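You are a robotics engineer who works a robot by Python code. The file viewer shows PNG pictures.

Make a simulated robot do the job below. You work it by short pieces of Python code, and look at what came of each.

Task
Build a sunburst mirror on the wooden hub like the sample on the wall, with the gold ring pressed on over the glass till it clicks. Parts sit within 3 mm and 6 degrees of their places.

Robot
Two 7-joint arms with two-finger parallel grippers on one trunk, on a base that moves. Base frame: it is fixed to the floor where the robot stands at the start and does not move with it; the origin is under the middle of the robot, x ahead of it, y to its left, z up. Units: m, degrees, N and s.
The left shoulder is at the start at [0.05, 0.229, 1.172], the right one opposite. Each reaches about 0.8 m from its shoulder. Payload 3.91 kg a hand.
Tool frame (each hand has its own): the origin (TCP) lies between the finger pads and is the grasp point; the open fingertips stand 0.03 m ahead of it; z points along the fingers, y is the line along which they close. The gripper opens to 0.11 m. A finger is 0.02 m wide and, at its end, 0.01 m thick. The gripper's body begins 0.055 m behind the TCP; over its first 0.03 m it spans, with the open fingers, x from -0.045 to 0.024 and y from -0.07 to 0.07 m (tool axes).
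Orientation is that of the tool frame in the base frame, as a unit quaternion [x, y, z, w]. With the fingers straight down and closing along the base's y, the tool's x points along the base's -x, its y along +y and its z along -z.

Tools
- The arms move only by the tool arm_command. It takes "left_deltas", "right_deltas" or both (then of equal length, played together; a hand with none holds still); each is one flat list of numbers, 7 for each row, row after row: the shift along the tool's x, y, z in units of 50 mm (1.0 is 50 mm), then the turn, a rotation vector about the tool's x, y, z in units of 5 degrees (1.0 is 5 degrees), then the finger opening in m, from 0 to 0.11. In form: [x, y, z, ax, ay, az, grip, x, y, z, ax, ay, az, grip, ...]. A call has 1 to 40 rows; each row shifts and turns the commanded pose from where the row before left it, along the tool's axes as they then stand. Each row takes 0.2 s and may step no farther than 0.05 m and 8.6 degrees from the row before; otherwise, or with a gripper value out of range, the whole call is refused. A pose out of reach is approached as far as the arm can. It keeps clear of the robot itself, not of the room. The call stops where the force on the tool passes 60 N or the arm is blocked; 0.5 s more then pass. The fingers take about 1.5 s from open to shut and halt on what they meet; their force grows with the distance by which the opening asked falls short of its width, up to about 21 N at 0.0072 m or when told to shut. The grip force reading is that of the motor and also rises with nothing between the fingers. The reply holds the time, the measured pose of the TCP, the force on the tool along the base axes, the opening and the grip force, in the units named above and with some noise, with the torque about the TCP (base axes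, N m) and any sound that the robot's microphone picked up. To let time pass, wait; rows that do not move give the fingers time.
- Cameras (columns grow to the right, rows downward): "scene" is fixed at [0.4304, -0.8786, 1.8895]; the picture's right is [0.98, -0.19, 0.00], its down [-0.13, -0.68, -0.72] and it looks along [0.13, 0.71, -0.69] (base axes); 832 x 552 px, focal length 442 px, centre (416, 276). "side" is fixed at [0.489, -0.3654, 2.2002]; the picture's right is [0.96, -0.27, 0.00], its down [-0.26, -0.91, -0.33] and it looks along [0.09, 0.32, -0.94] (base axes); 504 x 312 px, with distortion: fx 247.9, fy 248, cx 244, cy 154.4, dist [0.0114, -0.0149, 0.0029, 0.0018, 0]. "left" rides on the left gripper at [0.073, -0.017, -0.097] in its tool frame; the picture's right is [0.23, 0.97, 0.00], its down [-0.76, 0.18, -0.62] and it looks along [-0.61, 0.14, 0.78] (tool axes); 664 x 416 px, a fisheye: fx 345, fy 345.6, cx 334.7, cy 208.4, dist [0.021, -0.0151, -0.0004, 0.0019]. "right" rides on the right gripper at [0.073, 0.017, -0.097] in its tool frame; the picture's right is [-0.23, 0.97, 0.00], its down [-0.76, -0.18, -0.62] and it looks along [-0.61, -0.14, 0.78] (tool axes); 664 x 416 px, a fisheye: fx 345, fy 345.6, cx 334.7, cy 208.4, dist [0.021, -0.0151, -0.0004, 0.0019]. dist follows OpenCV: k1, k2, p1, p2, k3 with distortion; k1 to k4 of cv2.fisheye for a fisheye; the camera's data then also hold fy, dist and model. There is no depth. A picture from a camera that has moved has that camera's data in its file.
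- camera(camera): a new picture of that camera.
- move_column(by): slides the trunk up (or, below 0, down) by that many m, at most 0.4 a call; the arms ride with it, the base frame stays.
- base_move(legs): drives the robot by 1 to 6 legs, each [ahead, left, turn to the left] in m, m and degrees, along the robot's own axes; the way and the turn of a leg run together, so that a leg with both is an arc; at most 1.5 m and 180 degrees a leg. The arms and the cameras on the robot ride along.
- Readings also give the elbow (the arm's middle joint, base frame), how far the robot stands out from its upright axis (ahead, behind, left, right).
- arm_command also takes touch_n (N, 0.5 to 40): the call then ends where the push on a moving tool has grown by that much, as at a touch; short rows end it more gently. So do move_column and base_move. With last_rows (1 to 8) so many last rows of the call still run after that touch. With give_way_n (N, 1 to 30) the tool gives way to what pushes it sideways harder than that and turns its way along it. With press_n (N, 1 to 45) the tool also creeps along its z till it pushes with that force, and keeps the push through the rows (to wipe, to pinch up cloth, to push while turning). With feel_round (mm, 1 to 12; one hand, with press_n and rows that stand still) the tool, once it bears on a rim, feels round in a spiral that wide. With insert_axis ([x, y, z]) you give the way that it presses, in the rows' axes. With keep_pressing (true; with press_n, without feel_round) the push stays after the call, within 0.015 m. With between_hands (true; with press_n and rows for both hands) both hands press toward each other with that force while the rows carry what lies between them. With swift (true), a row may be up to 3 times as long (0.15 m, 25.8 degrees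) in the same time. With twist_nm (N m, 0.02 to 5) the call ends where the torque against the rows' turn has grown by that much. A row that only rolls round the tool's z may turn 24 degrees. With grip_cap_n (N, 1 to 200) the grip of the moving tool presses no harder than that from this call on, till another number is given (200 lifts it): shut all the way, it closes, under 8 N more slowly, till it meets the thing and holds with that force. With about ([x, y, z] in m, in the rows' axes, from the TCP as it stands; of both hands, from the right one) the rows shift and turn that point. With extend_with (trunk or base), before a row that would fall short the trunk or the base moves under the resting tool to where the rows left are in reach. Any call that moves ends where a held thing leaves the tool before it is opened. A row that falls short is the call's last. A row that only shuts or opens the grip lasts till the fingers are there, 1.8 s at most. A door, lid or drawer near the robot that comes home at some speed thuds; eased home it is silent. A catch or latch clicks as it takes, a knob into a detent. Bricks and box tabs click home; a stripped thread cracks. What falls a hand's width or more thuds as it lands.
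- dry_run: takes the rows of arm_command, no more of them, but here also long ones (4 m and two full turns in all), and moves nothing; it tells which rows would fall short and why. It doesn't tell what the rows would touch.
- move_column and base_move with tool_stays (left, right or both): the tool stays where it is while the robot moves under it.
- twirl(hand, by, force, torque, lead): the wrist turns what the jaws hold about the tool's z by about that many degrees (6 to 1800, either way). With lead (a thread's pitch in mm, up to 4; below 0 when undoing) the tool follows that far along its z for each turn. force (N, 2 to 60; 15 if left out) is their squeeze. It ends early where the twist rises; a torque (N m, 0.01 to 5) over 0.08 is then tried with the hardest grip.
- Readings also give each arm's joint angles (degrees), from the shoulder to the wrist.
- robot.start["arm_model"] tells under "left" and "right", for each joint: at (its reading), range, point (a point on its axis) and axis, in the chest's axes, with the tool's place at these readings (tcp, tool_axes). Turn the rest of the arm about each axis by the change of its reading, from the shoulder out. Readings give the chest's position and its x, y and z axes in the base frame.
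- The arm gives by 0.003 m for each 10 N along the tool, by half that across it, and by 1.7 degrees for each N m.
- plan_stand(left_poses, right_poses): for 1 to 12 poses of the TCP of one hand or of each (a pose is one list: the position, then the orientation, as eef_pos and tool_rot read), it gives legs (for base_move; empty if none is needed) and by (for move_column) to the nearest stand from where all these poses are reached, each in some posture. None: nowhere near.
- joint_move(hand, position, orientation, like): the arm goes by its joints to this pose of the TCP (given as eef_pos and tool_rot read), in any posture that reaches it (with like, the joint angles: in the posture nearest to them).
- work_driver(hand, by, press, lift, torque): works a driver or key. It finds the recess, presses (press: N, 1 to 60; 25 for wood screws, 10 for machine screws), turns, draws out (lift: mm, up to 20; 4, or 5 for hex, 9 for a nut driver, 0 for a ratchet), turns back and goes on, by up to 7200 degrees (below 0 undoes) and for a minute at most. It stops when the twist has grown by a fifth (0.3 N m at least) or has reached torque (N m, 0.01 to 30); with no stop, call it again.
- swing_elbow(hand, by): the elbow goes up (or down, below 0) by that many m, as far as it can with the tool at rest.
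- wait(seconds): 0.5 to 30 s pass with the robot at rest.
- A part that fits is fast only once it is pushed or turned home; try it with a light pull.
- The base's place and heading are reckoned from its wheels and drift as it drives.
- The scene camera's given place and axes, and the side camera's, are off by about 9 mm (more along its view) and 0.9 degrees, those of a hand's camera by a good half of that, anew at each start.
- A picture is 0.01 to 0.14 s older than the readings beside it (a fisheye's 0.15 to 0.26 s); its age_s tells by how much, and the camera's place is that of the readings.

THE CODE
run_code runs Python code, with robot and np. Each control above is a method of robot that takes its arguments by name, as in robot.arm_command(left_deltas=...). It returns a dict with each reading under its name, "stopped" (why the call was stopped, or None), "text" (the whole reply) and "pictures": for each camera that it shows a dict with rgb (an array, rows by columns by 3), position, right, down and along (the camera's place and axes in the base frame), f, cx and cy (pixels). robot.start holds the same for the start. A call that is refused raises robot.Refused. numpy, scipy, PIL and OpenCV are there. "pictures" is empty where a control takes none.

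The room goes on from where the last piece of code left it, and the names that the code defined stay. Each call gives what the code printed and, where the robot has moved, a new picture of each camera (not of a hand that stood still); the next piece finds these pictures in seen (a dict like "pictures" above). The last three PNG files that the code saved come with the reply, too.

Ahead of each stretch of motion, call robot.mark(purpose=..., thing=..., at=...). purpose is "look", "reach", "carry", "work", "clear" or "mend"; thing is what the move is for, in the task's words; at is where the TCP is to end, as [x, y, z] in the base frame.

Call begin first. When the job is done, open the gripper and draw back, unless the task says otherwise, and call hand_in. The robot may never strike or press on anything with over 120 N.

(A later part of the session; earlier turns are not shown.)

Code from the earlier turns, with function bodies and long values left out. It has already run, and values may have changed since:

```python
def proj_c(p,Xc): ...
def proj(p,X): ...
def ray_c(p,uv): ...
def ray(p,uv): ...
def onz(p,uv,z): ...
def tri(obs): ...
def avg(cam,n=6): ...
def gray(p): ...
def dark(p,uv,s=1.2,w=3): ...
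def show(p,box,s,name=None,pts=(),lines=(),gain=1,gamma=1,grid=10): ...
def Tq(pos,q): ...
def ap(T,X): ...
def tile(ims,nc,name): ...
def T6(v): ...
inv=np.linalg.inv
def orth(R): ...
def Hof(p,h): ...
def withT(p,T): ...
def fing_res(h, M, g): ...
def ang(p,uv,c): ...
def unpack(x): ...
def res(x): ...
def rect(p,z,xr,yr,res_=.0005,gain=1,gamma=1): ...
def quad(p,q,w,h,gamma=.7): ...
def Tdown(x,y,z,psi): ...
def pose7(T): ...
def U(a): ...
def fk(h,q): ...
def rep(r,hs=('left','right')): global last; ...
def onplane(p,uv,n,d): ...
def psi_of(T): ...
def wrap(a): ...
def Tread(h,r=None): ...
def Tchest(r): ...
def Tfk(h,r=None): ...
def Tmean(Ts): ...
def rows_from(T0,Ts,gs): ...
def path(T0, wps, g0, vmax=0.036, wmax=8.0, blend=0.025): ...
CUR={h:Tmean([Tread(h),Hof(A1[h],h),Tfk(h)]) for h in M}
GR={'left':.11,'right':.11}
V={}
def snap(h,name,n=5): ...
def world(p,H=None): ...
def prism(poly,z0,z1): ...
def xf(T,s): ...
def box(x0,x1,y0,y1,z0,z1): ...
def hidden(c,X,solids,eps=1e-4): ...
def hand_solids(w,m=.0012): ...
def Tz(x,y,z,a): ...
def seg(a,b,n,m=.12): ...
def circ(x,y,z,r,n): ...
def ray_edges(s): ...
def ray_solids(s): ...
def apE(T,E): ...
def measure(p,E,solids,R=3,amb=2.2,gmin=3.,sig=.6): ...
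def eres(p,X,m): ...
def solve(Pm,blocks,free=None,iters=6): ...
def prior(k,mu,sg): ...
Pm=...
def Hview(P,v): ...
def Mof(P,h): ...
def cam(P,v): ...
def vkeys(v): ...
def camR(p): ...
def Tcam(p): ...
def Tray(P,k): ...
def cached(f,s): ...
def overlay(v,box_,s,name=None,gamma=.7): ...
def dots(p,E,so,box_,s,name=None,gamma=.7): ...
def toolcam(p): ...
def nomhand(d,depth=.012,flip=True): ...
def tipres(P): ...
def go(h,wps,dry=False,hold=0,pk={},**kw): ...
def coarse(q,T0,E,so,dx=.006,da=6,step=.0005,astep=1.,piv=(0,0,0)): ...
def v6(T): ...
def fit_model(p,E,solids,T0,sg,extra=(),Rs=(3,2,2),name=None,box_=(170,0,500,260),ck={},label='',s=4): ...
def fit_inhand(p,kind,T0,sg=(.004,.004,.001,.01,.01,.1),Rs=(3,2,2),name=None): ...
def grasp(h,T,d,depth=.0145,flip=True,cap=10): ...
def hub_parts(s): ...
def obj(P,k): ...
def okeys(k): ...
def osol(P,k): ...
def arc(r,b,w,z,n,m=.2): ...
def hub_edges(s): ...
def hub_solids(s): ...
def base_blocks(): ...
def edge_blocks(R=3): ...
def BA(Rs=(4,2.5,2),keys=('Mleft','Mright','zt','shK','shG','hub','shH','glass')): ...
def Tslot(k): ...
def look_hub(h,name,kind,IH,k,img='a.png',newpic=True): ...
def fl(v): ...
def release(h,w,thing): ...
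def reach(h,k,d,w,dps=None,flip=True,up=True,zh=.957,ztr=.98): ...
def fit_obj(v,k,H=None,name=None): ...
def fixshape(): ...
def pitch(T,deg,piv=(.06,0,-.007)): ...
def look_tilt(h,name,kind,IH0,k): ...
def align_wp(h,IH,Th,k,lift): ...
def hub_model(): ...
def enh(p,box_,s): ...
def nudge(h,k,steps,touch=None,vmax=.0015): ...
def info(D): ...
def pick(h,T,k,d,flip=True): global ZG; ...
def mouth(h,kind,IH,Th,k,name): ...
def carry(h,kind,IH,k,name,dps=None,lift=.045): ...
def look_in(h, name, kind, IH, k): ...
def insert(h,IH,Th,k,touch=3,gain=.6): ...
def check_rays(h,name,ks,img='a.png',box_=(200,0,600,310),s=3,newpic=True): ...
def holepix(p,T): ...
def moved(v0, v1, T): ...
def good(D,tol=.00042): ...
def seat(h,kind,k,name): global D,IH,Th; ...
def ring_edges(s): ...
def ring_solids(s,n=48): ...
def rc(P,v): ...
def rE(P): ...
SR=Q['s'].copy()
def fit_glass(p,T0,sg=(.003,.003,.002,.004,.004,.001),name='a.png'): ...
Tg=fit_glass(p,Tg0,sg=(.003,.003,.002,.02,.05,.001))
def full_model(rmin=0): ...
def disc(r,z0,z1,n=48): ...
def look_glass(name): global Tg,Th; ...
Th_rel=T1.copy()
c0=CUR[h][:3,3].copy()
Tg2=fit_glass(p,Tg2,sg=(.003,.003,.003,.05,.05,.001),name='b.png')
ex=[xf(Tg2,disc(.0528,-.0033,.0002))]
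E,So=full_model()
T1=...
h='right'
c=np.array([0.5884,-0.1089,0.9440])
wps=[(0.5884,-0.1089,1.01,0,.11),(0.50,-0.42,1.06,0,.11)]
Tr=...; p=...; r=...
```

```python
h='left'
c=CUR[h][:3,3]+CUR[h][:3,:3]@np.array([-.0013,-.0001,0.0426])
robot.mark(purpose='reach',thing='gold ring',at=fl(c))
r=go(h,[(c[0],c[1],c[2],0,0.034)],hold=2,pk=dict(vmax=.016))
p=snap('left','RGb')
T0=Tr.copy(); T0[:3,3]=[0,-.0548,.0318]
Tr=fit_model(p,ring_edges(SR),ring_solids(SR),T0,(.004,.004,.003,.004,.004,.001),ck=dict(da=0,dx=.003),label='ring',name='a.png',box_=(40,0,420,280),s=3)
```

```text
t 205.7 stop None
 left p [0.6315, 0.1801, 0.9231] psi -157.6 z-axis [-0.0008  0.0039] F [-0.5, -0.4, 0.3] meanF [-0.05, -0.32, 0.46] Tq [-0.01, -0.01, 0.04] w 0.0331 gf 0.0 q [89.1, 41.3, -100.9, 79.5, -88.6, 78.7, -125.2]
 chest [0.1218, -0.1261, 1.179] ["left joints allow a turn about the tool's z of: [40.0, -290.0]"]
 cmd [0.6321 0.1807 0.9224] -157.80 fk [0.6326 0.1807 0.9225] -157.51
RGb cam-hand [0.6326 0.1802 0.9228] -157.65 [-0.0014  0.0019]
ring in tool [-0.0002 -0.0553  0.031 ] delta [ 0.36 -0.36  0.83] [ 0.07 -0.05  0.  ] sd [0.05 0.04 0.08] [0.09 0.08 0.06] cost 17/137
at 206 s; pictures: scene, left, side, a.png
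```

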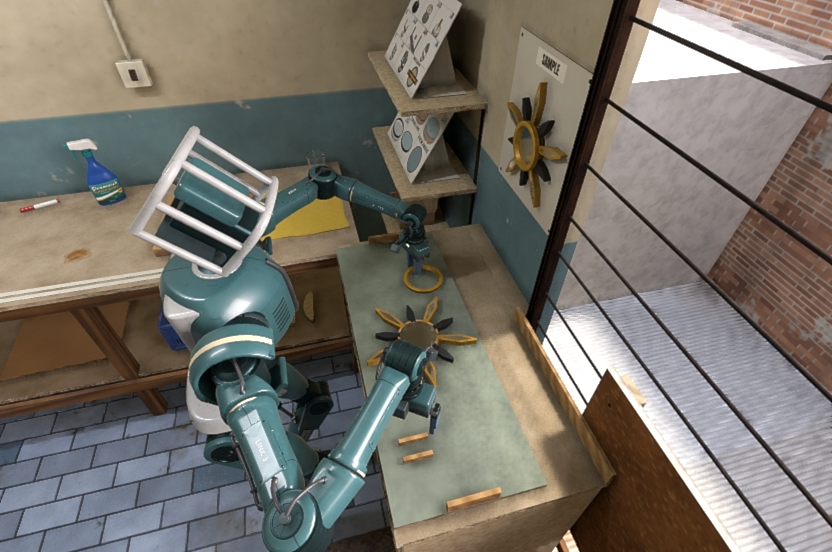

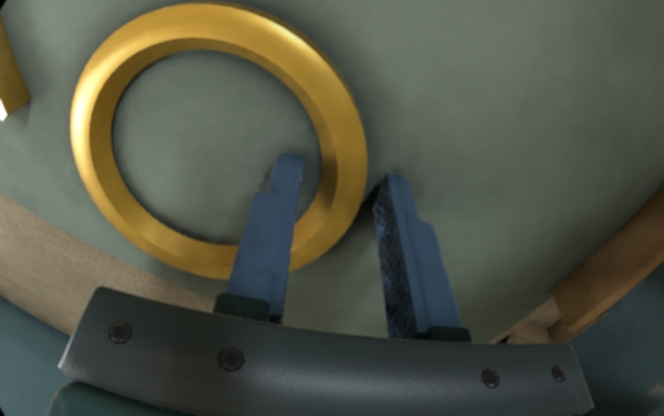

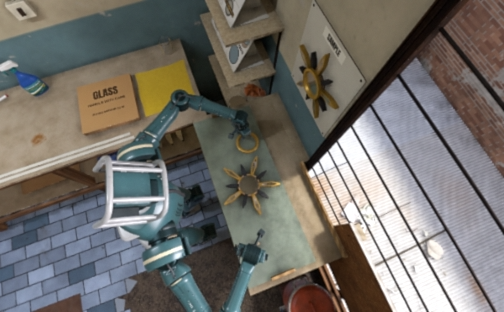

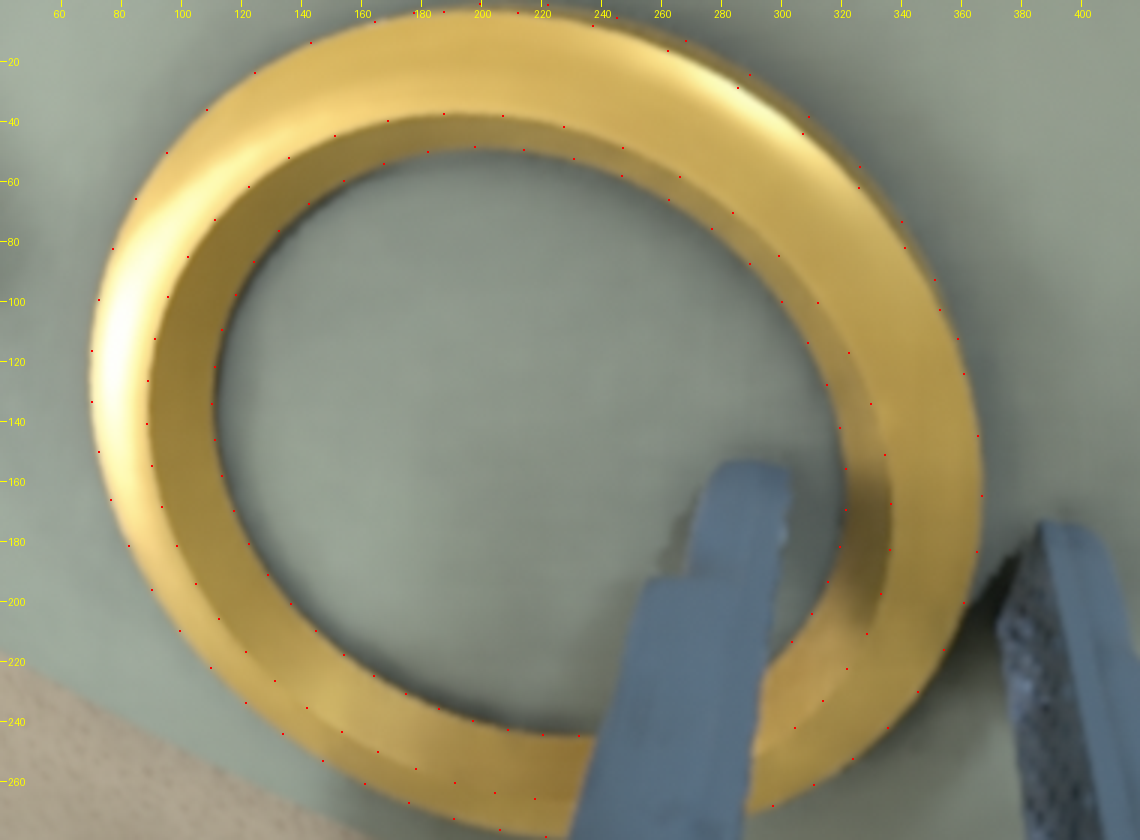

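```python
r=robot.arm_command(left_deltas=[0,0,0,0,0,0,0.0]*2,grip_cap_n=14); GR[h]=0.0; rep(r,(h,))
p=snap('left','RGc')
Tr=fit_model(p,ring_edges(SR),ring_solids(SR),Tr,(.004,.004,.003,.05,.05,.001),ck=dict(da=0,dx=.003),label='ring',name='a.png',box_=(40,0,420,280),s=3)
print(np.degrees(Tr[:2,2]))
```

```text
t 207.1 stop None
 left p [0.6316, 0.1801, 0.9232] psi -157.5 z-axis [0. 0.] F [-0.7, -0.3, 0.4] meanF [-0.14, -0.14, 0.12] Tq [0.02, 0.03, -0.03] w 0.0174 gf 12.3 q [89.1, 41.3, -100.9, 79.6, -88.6, 78.7, -125.2]
 chest [0.1218, -0.1261, 1.179] ["left joints allow a turn about the tool's z of: [40.0, -290.0]"]
RGc cam-hand [0.6327 0.1803 0.9229] -157.62 [-0.0008  0.0018]
ring in tool [-0.0001 -0.0551  0.0313] delta [-0.17  0.12 -0.34] [ 0.02 -0.01  0.  ] sd [0.05 0.04 0.1 ] [0.1  0.1  0.06] cost 14/130
[0.0919 0.0256]
at 207 s; pictures: scene, left, side, a.png
```

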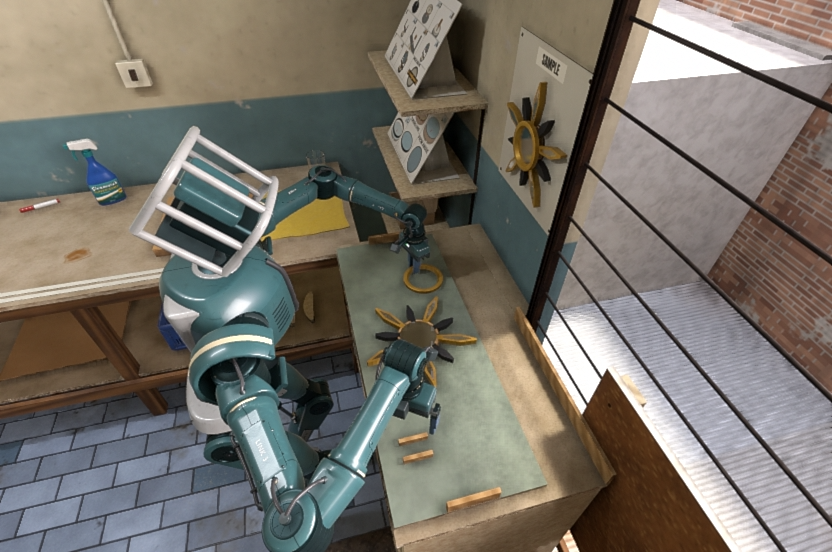

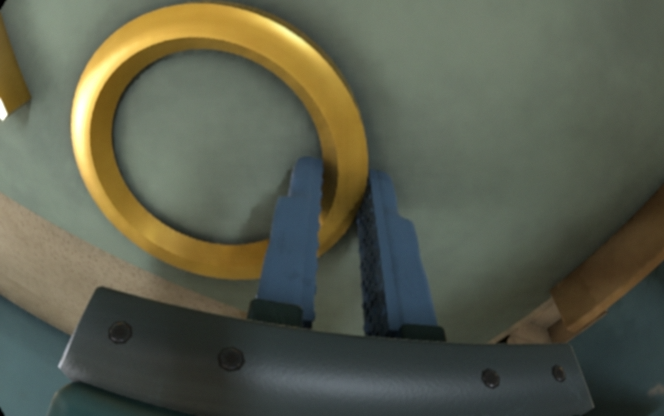

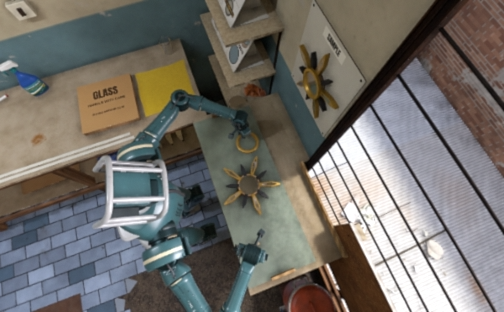

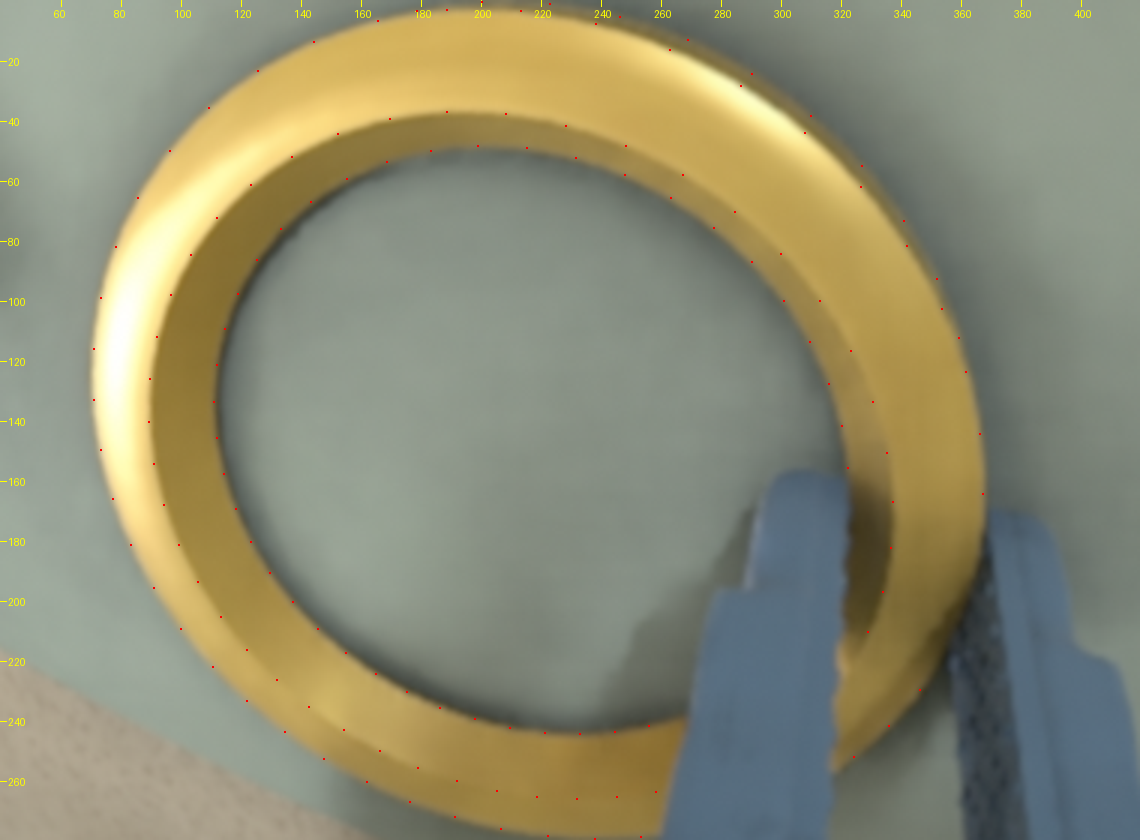

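```python
c=CUR[h][:3,3].copy()
robot.mark(purpose='carry',thing='gold ring',at=[0.568,-0.058,0.943])
r=go(h,[(c[0],c[1],0.958,0,0.0)],hold=2,pk=dict(vmax=.014))
p=snap('left','RGd')
Tr=fit_model(p,ring_edges(SR),ring_solids(SR),Tr,(.004,.004,.005,.1,.1,.001),Rs=(6,4,3,2,2),ck=dict(da=0,dx=.003),label='ring',name='a.png',box_=(40,0,420,280),s=3)
print(np.degrees(Tr[:2,2]))
```

```text
t 208.7 stop None
 left p [0.633, 0.1799, 0.9588] psi -157.5 z-axis [0. 0.] F [-0.5, 0.4, 0.2] meanF [-0.12, -0.05, -0.21] Tq [0.03, 0.01, 0.0] w 0.0174 gf 12.4 q [92.4, 41.9, -99.3, 80.5, -87.0, 82.7, -125.0]
 chest [0.1219, -0.126, 1.179] ["left joints allow a turn about the tool's z of: [40.0, -300.0]"]
 cmd [0.6321 0.1807 0.958 ] -157.80 fk [0.6335 0.1803 0.959 ] -157.44
RGd cam-hand [0.6326 0.1789 0.9587] -157.62 [-0.0004  0.0008]
ring in tool [-0.0001 -0.0551  0.0314] delta [ 0.03 -0.02 -0.05] [-0.02 -0.05  0.  ] sd [0.06 0.04 0.11] [0.12 0.11 0.06] cost 16/131
[0.1302 0.0581]
at 209 s; pictures: scene, left, side, a.png
```

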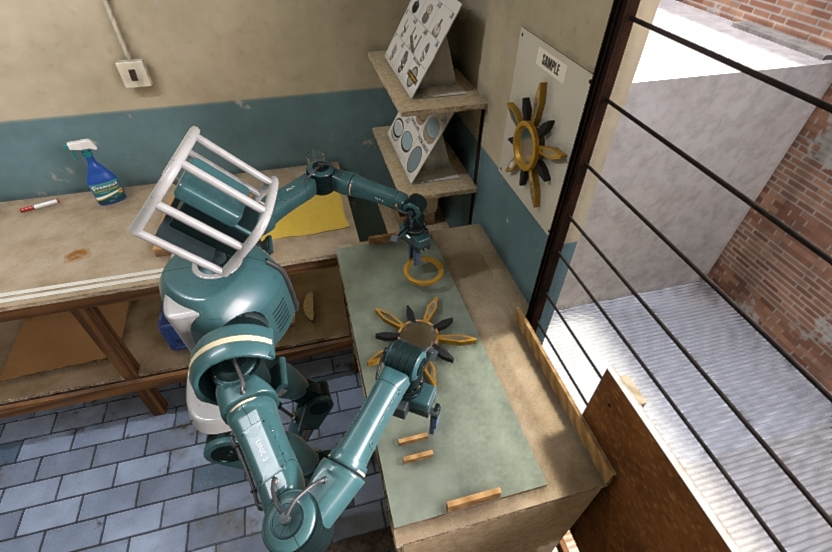

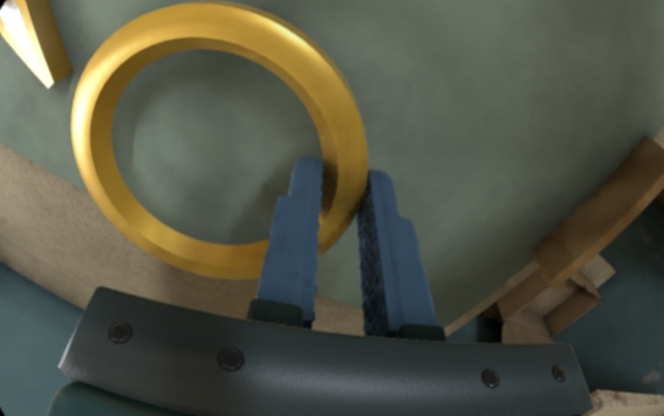

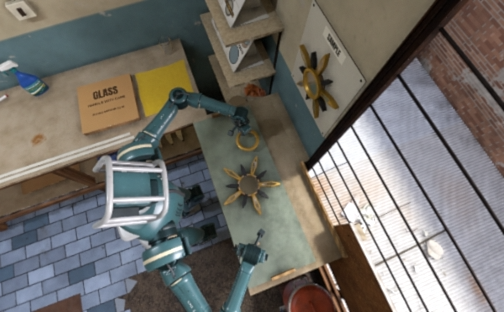

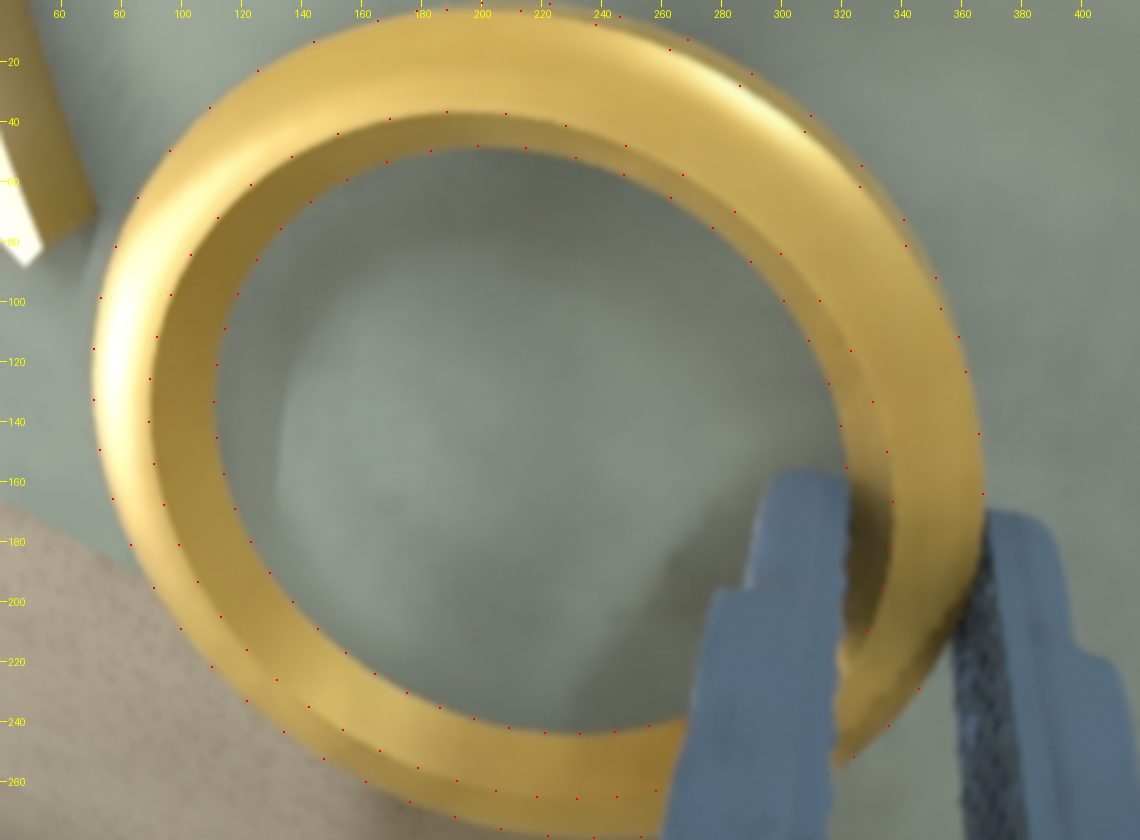

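```python
def look_ring(name,held=True):
    global Tr,T1
    p=snap('left',name); H=Tmean([p['Hc'],p['Hr']])
    Tr=fit_model(p,ring_edges(SR),ring_solids(SR),Tr,(.002,.002,.002,.05,.05,.001),Rs=(3,2,2),ck=dict(da=0,dx=.001),label='ring',name='a.png',box_=(40,0,420,280),s=3)
    ex=[xf(Tr,disc(.0648,-.0005,.0118))]
    E,So=full_model(); T1=fit_model(p,E,So,inv(H)@Tz(*Pm['hub']),(.004,.004,.0008,.002,.002,.02),extra=ex,ck=dict(da=1,dx=.004),label='hub+rays',name='b.png',box_=(0,0,560,350),s=2)
    print('hub world',(H@T1)[:3,3],'ring - hub in tool mm',np.round((Tr[:3,3]-T1[:3,3])*1000,2),'ring tilt',np.degrees(Tr[:2,2]),'hub tilt',np.degrees(T1[:2,2]))
Tr_held=Tr.copy()
wps=[(0.571,-0.046,0.958,0,0.0),(0.5678,-0.0582,0.9495,0,0.0)]
if go(h,wps,dry=True,pk=dict(vmax=.028)):
    r=go(h,wps,hold=2,pk=dict(vmax=.028))
    look_ring('RGe')
```

```text
12 rows: every row is in reach
t 211.5 stop None
 left p [0.571, -0.0583, 0.9488] psi -157.5 z-axis [0. 0.] F [-0.9, -0.1, -0.3] meanF [-0.13, -0.04, -0.15] Tq [0.03, -0.02, 0.03] w 0.0174 gf 12.3 q [91.9, 17.0, -98.4, 91.4, -88.4, 82.3, -89.2]
 chest [0.1226, -0.1261, 1.1723] ["left joints allow a turn about the tool's z of: [80.0, -260.0]"]
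 cmd [ 0.5678 -0.0582  0.9495] -157.80 fk [ 0.5707 -0.0594  0.9489] -157.54
RGe cam-hand [ 0.5709 -0.0586  0.9499] -157.57 [0.0021 0.0018]
ring in tool [-0.0001 -0.0551  0.0314] delta [-0.01  0.05 -0.02] [-0.11 -0.01  0.  ] sd [0.05 0.04 0.1 ] [0.1  0.1  0.06] cost 56/135
hub+rays in tool [-0.0002 -0.0553  0.0404] delta [ 2.03 -0.17  0.01] [ 0.02  0.42 -0.18] sd [0.08 0.08 0.14] [0.07 0.06 0.03] cost 167/196
hub world [ 0.5923 -0.1094  0.9089] ring - hub in tool mm [ 0.13  0.19 -9.04] ring tilt [0.0946 0.1624] hub tilt [-0.5     0.0027]
at 212 s; pictures: scene, left, side, a.png, b.png
```

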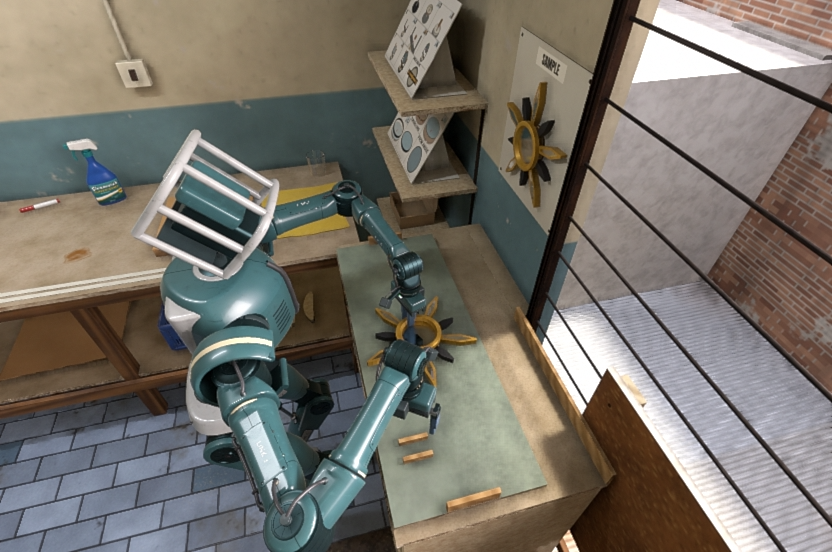

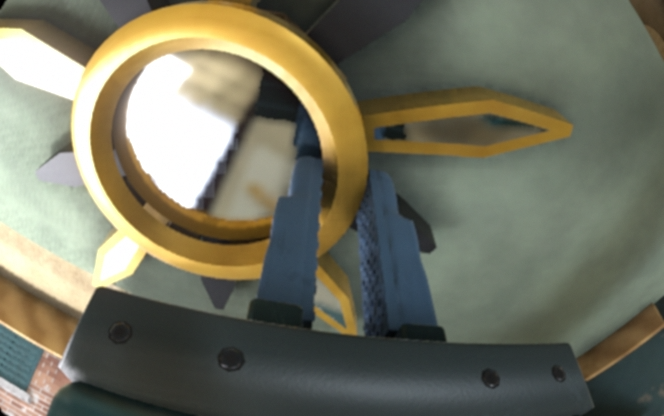

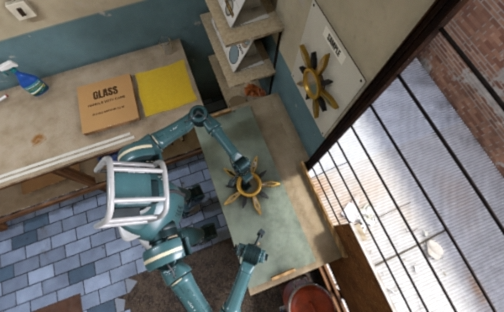

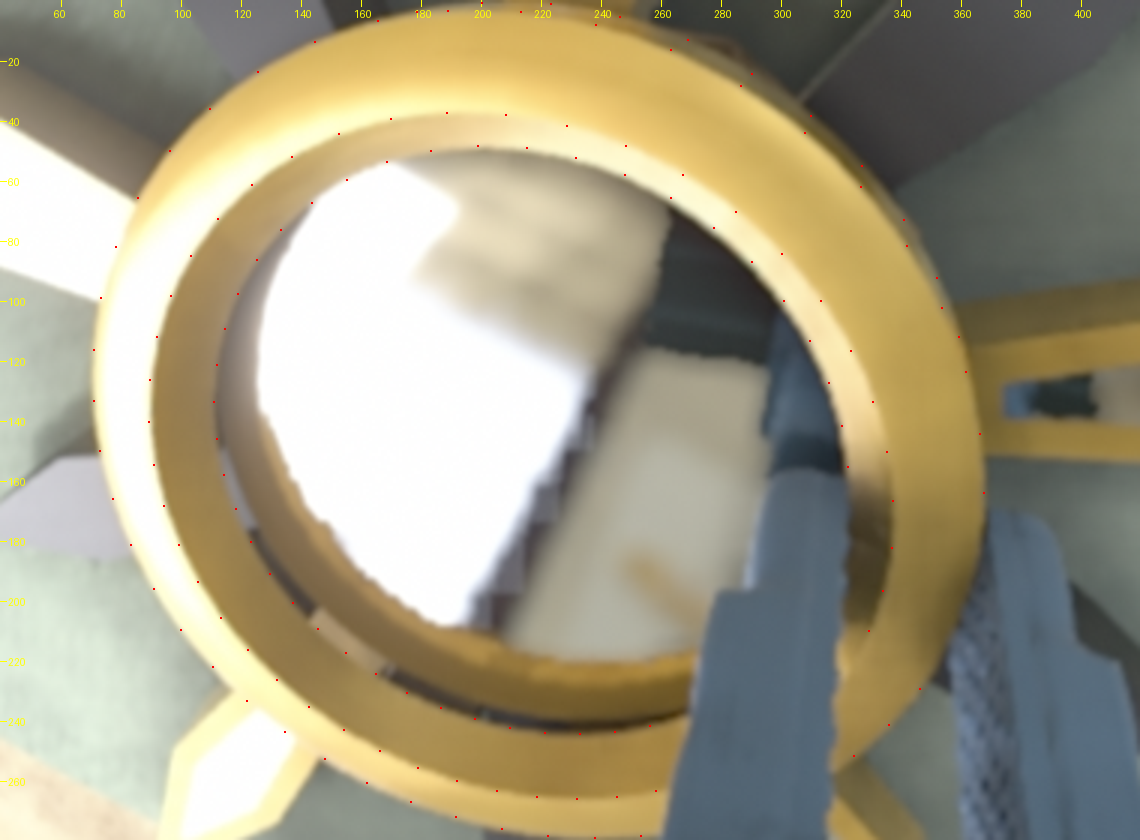

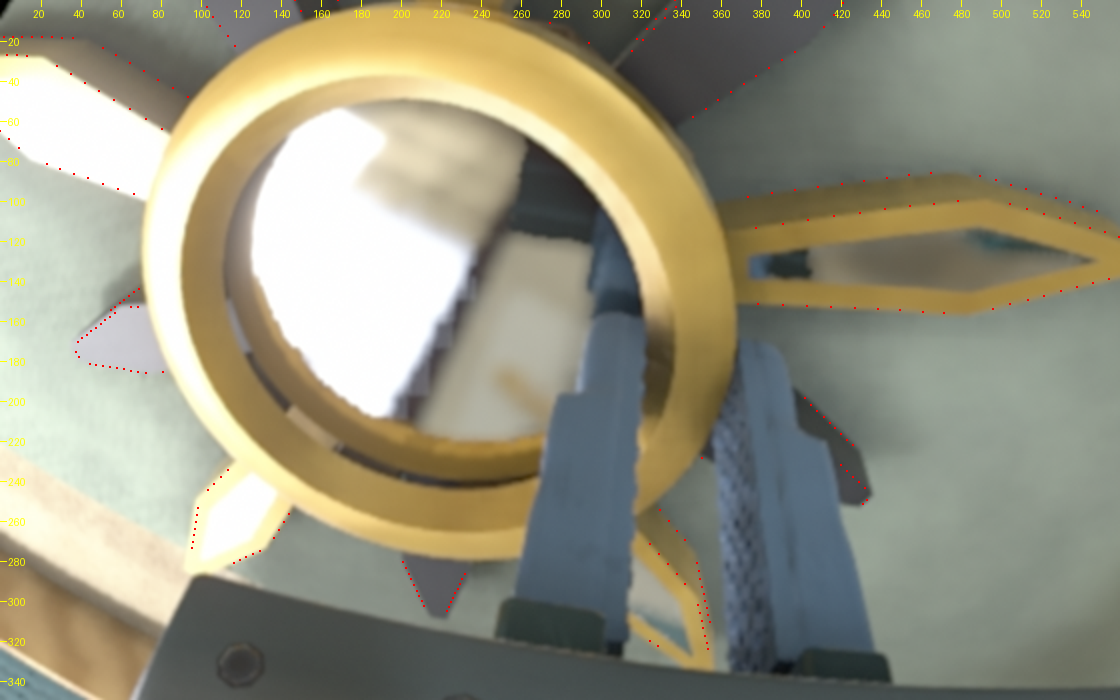

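```python
p=V['RGe']; q=toolcam(p)
Eg=circ(0.00013,0.00022,0.0035,0.052,160)
Eh,Sh=hub_model()
SO=[xf(Tr,s) for s in ring_solids(SR)]+hand_solids(p['w'])+[xf(T1,disc(.0518,0,.0033))]+[xf(T1,s) for s in Sh]
dots(q,np.vstack([apE(T1,Eg),apE(T1,Eh)]),SO,(100,120,290,260),7,'a.png')
dots(q,np.vstack([apE(T1,Eg),apE(T1,Eh)]),SO,(200,0,380,120),7,'b.png')
```

```text
at 212 s; pictures: a.png, b.png
```

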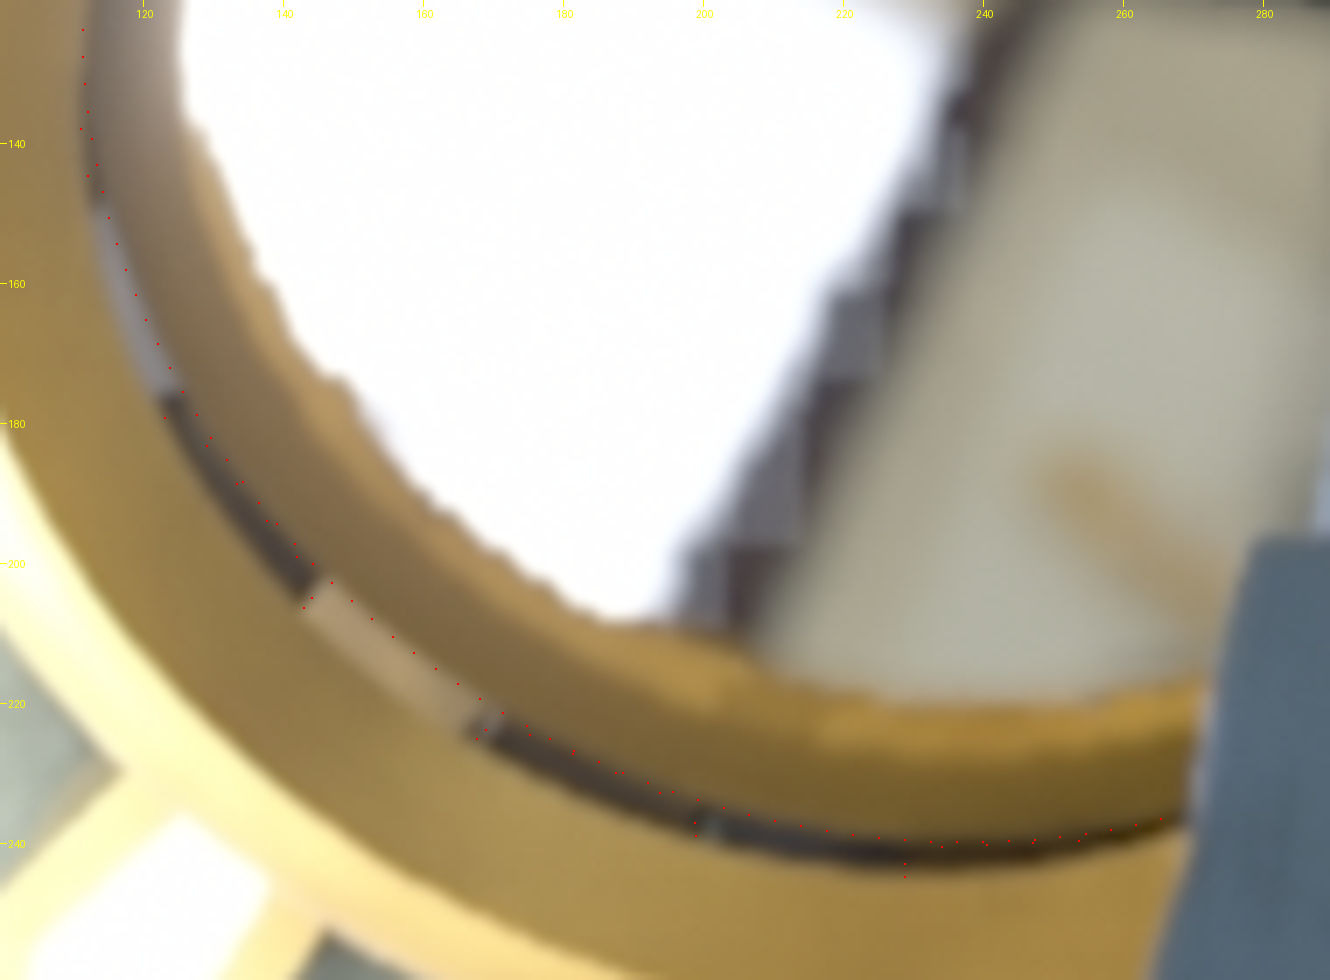

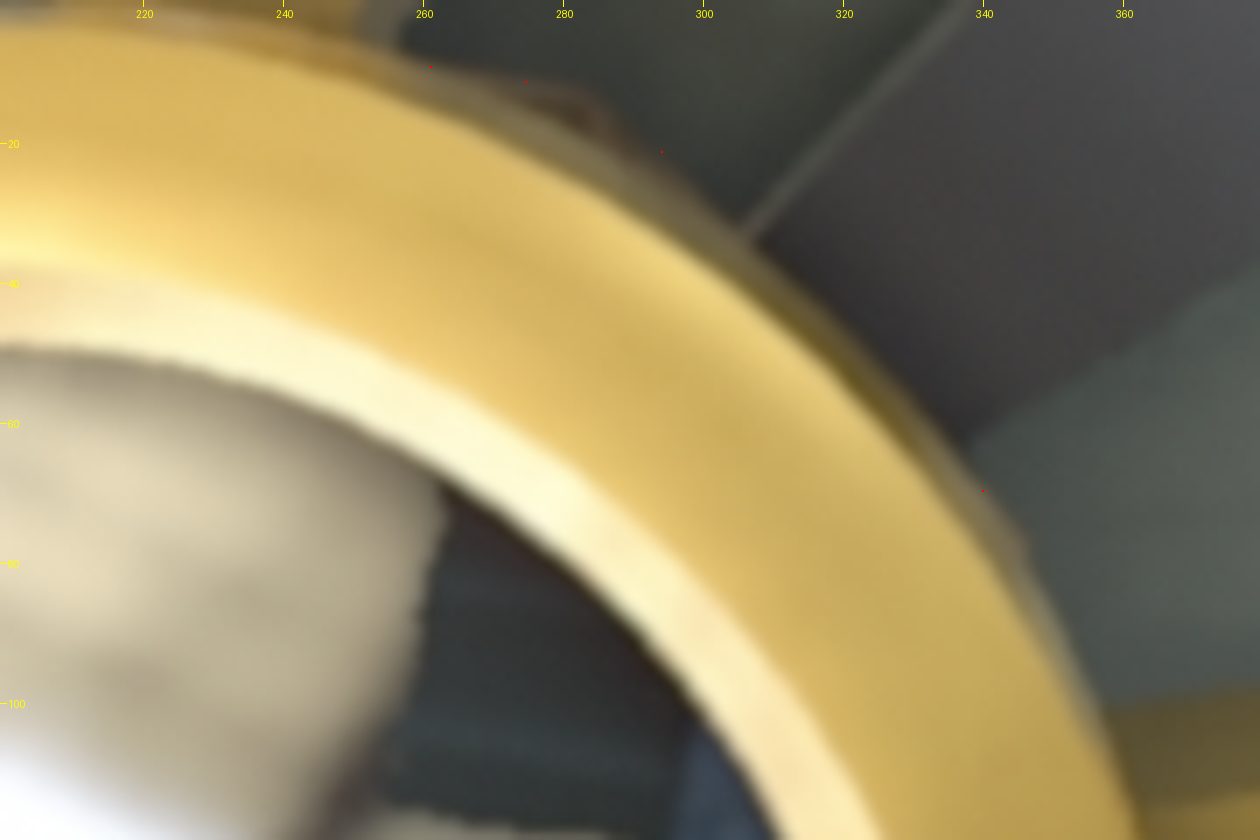

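```python
c=CUR[h][:3,3]+CUR[h][:3,:3]@np.array([-.0001,-.0001,0.0056])
Ccmd=Tdown(c[0],c[1],c[2],psi_of(CUR[h]))
r=go(h,[(c[0],c[1],c[2],0,0.0)],hold=2,pk=dict(vmax=.003),touch_n=3)
look_ring('RGf')
```

```text
t 213.1 stop None
 left p [0.5696, -0.0592, 0.9432] psi -157.5 z-axis [0. 0.] F [0.3, 0.6, -0.1] meanF [0.44, -0.31, -0.59] Tq [0.04, 0.01, 0.0] w 0.0174 gf 12.6 q [91.4, 17.0, -98.7, 91.4, -88.9, 81.8, -89.2]
 chest [0.1226, -0.126, 1.1723] ["left joints allow a turn about the tool's z of: [80.0, -260.0]"]
 cmd [ 0.5679 -0.0583  0.9439] -157.80 fk [ 0.5704 -0.0593  0.9437] -157.60
RGf cam-hand [ 0.5701 -0.0601  0.9443] -157.51 [-0.0004  0.0017]
ring in tool [-0.0001 -0.0551  0.0314] delta [0.02 0.01 0.01] [ 0.12 -0.05  0.  ] sd [0.05 0.04 0.1 ] [0.1  0.11 0.06] cost 65/135
hub+rays in tool [ 0.0004 -0.0552  0.0343] delta [-0.1  -0.8   0.57] [-0.18  0.58 -0.38] sd [0.08 0.08 0.14] [0.07 0.06 0.03] cost 181/199
hub world [ 0.5906 -0.1108  0.9095] ring - hub in tool mm [-0.51  0.12 -2.89] ring tilt [0.1917 0.0702] hub tilt [-0.5903  0.232 ]
at 213 s; pictures: scene, left, side, a.png, b.png
```

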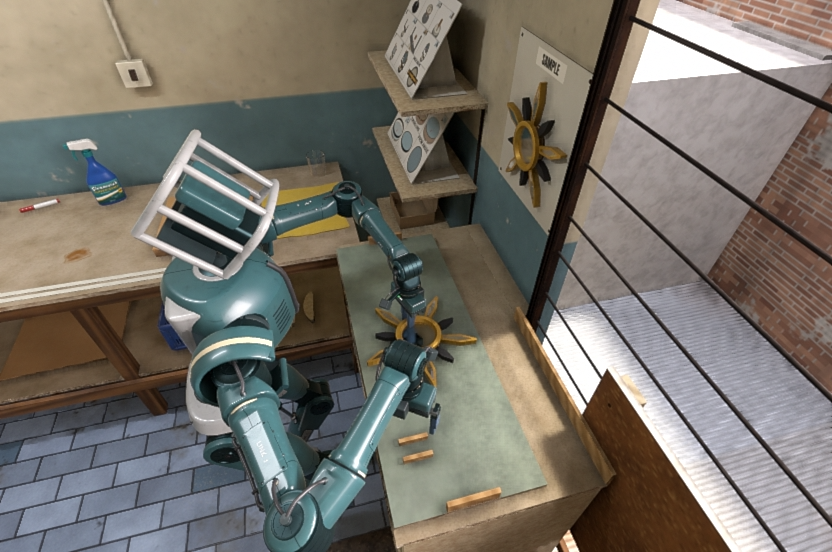

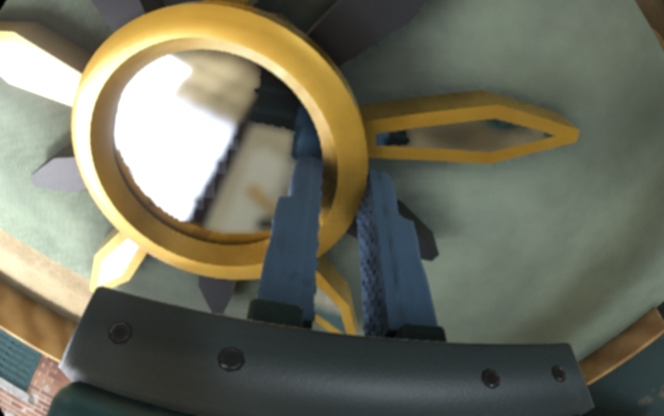

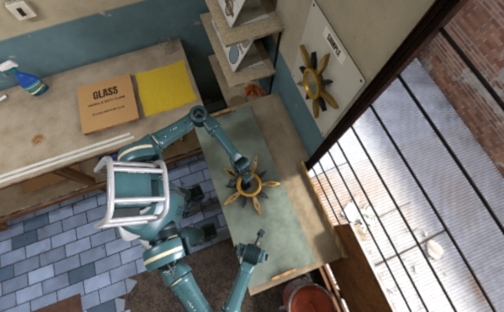

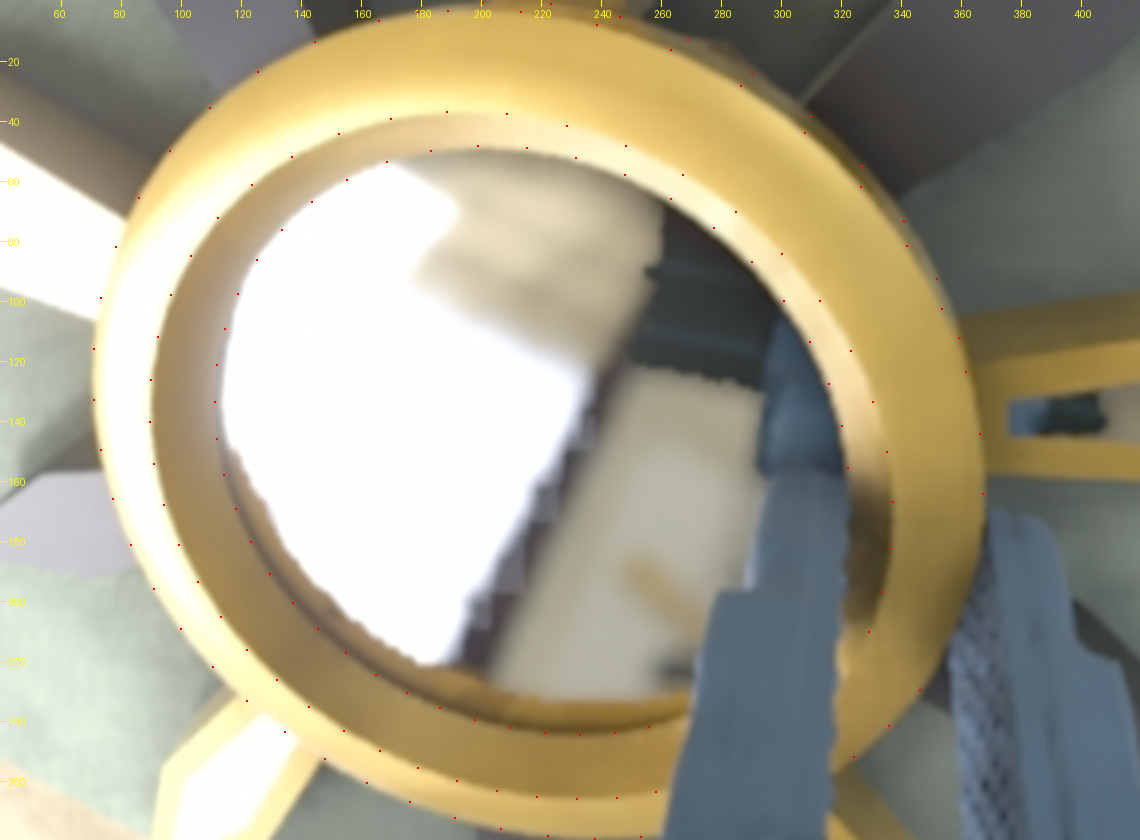

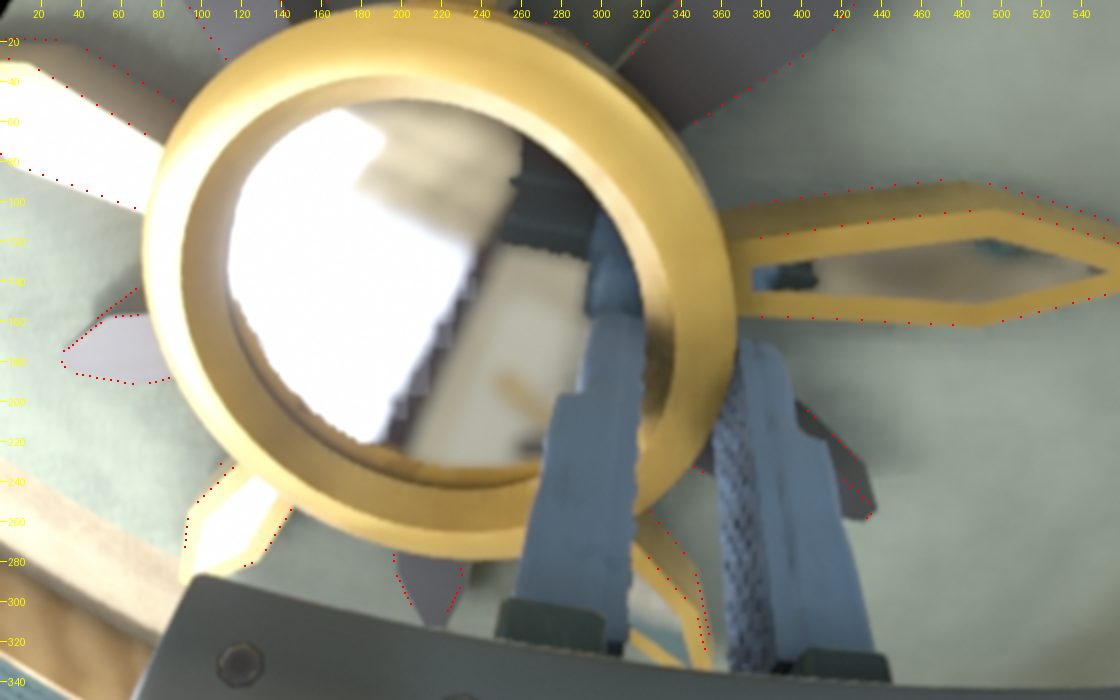

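```python
robot.mark(purpose='clear',thing='gold ring',at=fl(CUR[h][:3,3]))
r=robot.arm_command(left_deltas=[0.006,0,0,0,0,0,0.0, 0,0,0,0,0,0,0.03, 0,0,0,0,0,0,0.03]); GR[h]=0.03; rep(r,(h,))
CUR[h]=CUR[h]@T6([.0003,0,0,0,0,0])
Tr[2,3]+=.002
look_ring('RGg')
```

```text
t 214.0 stop None
 left p [0.5696, -0.0593, 0.9433] psi -157.6 z-axis [-0.0004  0.002 ] F [-0.8, -0.3, 0.1] meanF [0.2, 0.16, 0.14] Tq [-0.01, -0.02, -0.02] w 0.0308 gf 0.0 q [91.4, 17.0, -98.7, 91.4, -88.9, 81.8, -89.2]
 chest [0.1226, -0.1261, 1.1723] ["left joints allow a turn about the tool's z of: [80.0, -260.0]"]
RGg cam-hand [ 0.5701 -0.0602  0.9445] -157.52 [-0.0004  0.0017]
ring in tool [-0.0001 -0.0549  0.0327] delta [-0.07  0.18  0.69] [-0.08  0.09  0.  ] sd [0.05 0.04 0.09] [0.11 0.1  0.06] cost 58/133
hub+rays in tool [ 0.0002 -0.0552  0.0346] delta [ 0.02 -0.87  0.3 ] [-0.19  0.61 -0.47] sd [0.09 0.08 0.15] [0.07 0.06 0.03] cost 155/196
hub world [ 0.5907 -0.1108  0.9092] ring - hub in tool mm [-0.31  0.32 -1.9 ] ring tilt [0.0811 0.1156] hub tilt [-0.6277  0.294 ]
at 214 s; pictures: scene, left, side, a.png, b.png
```

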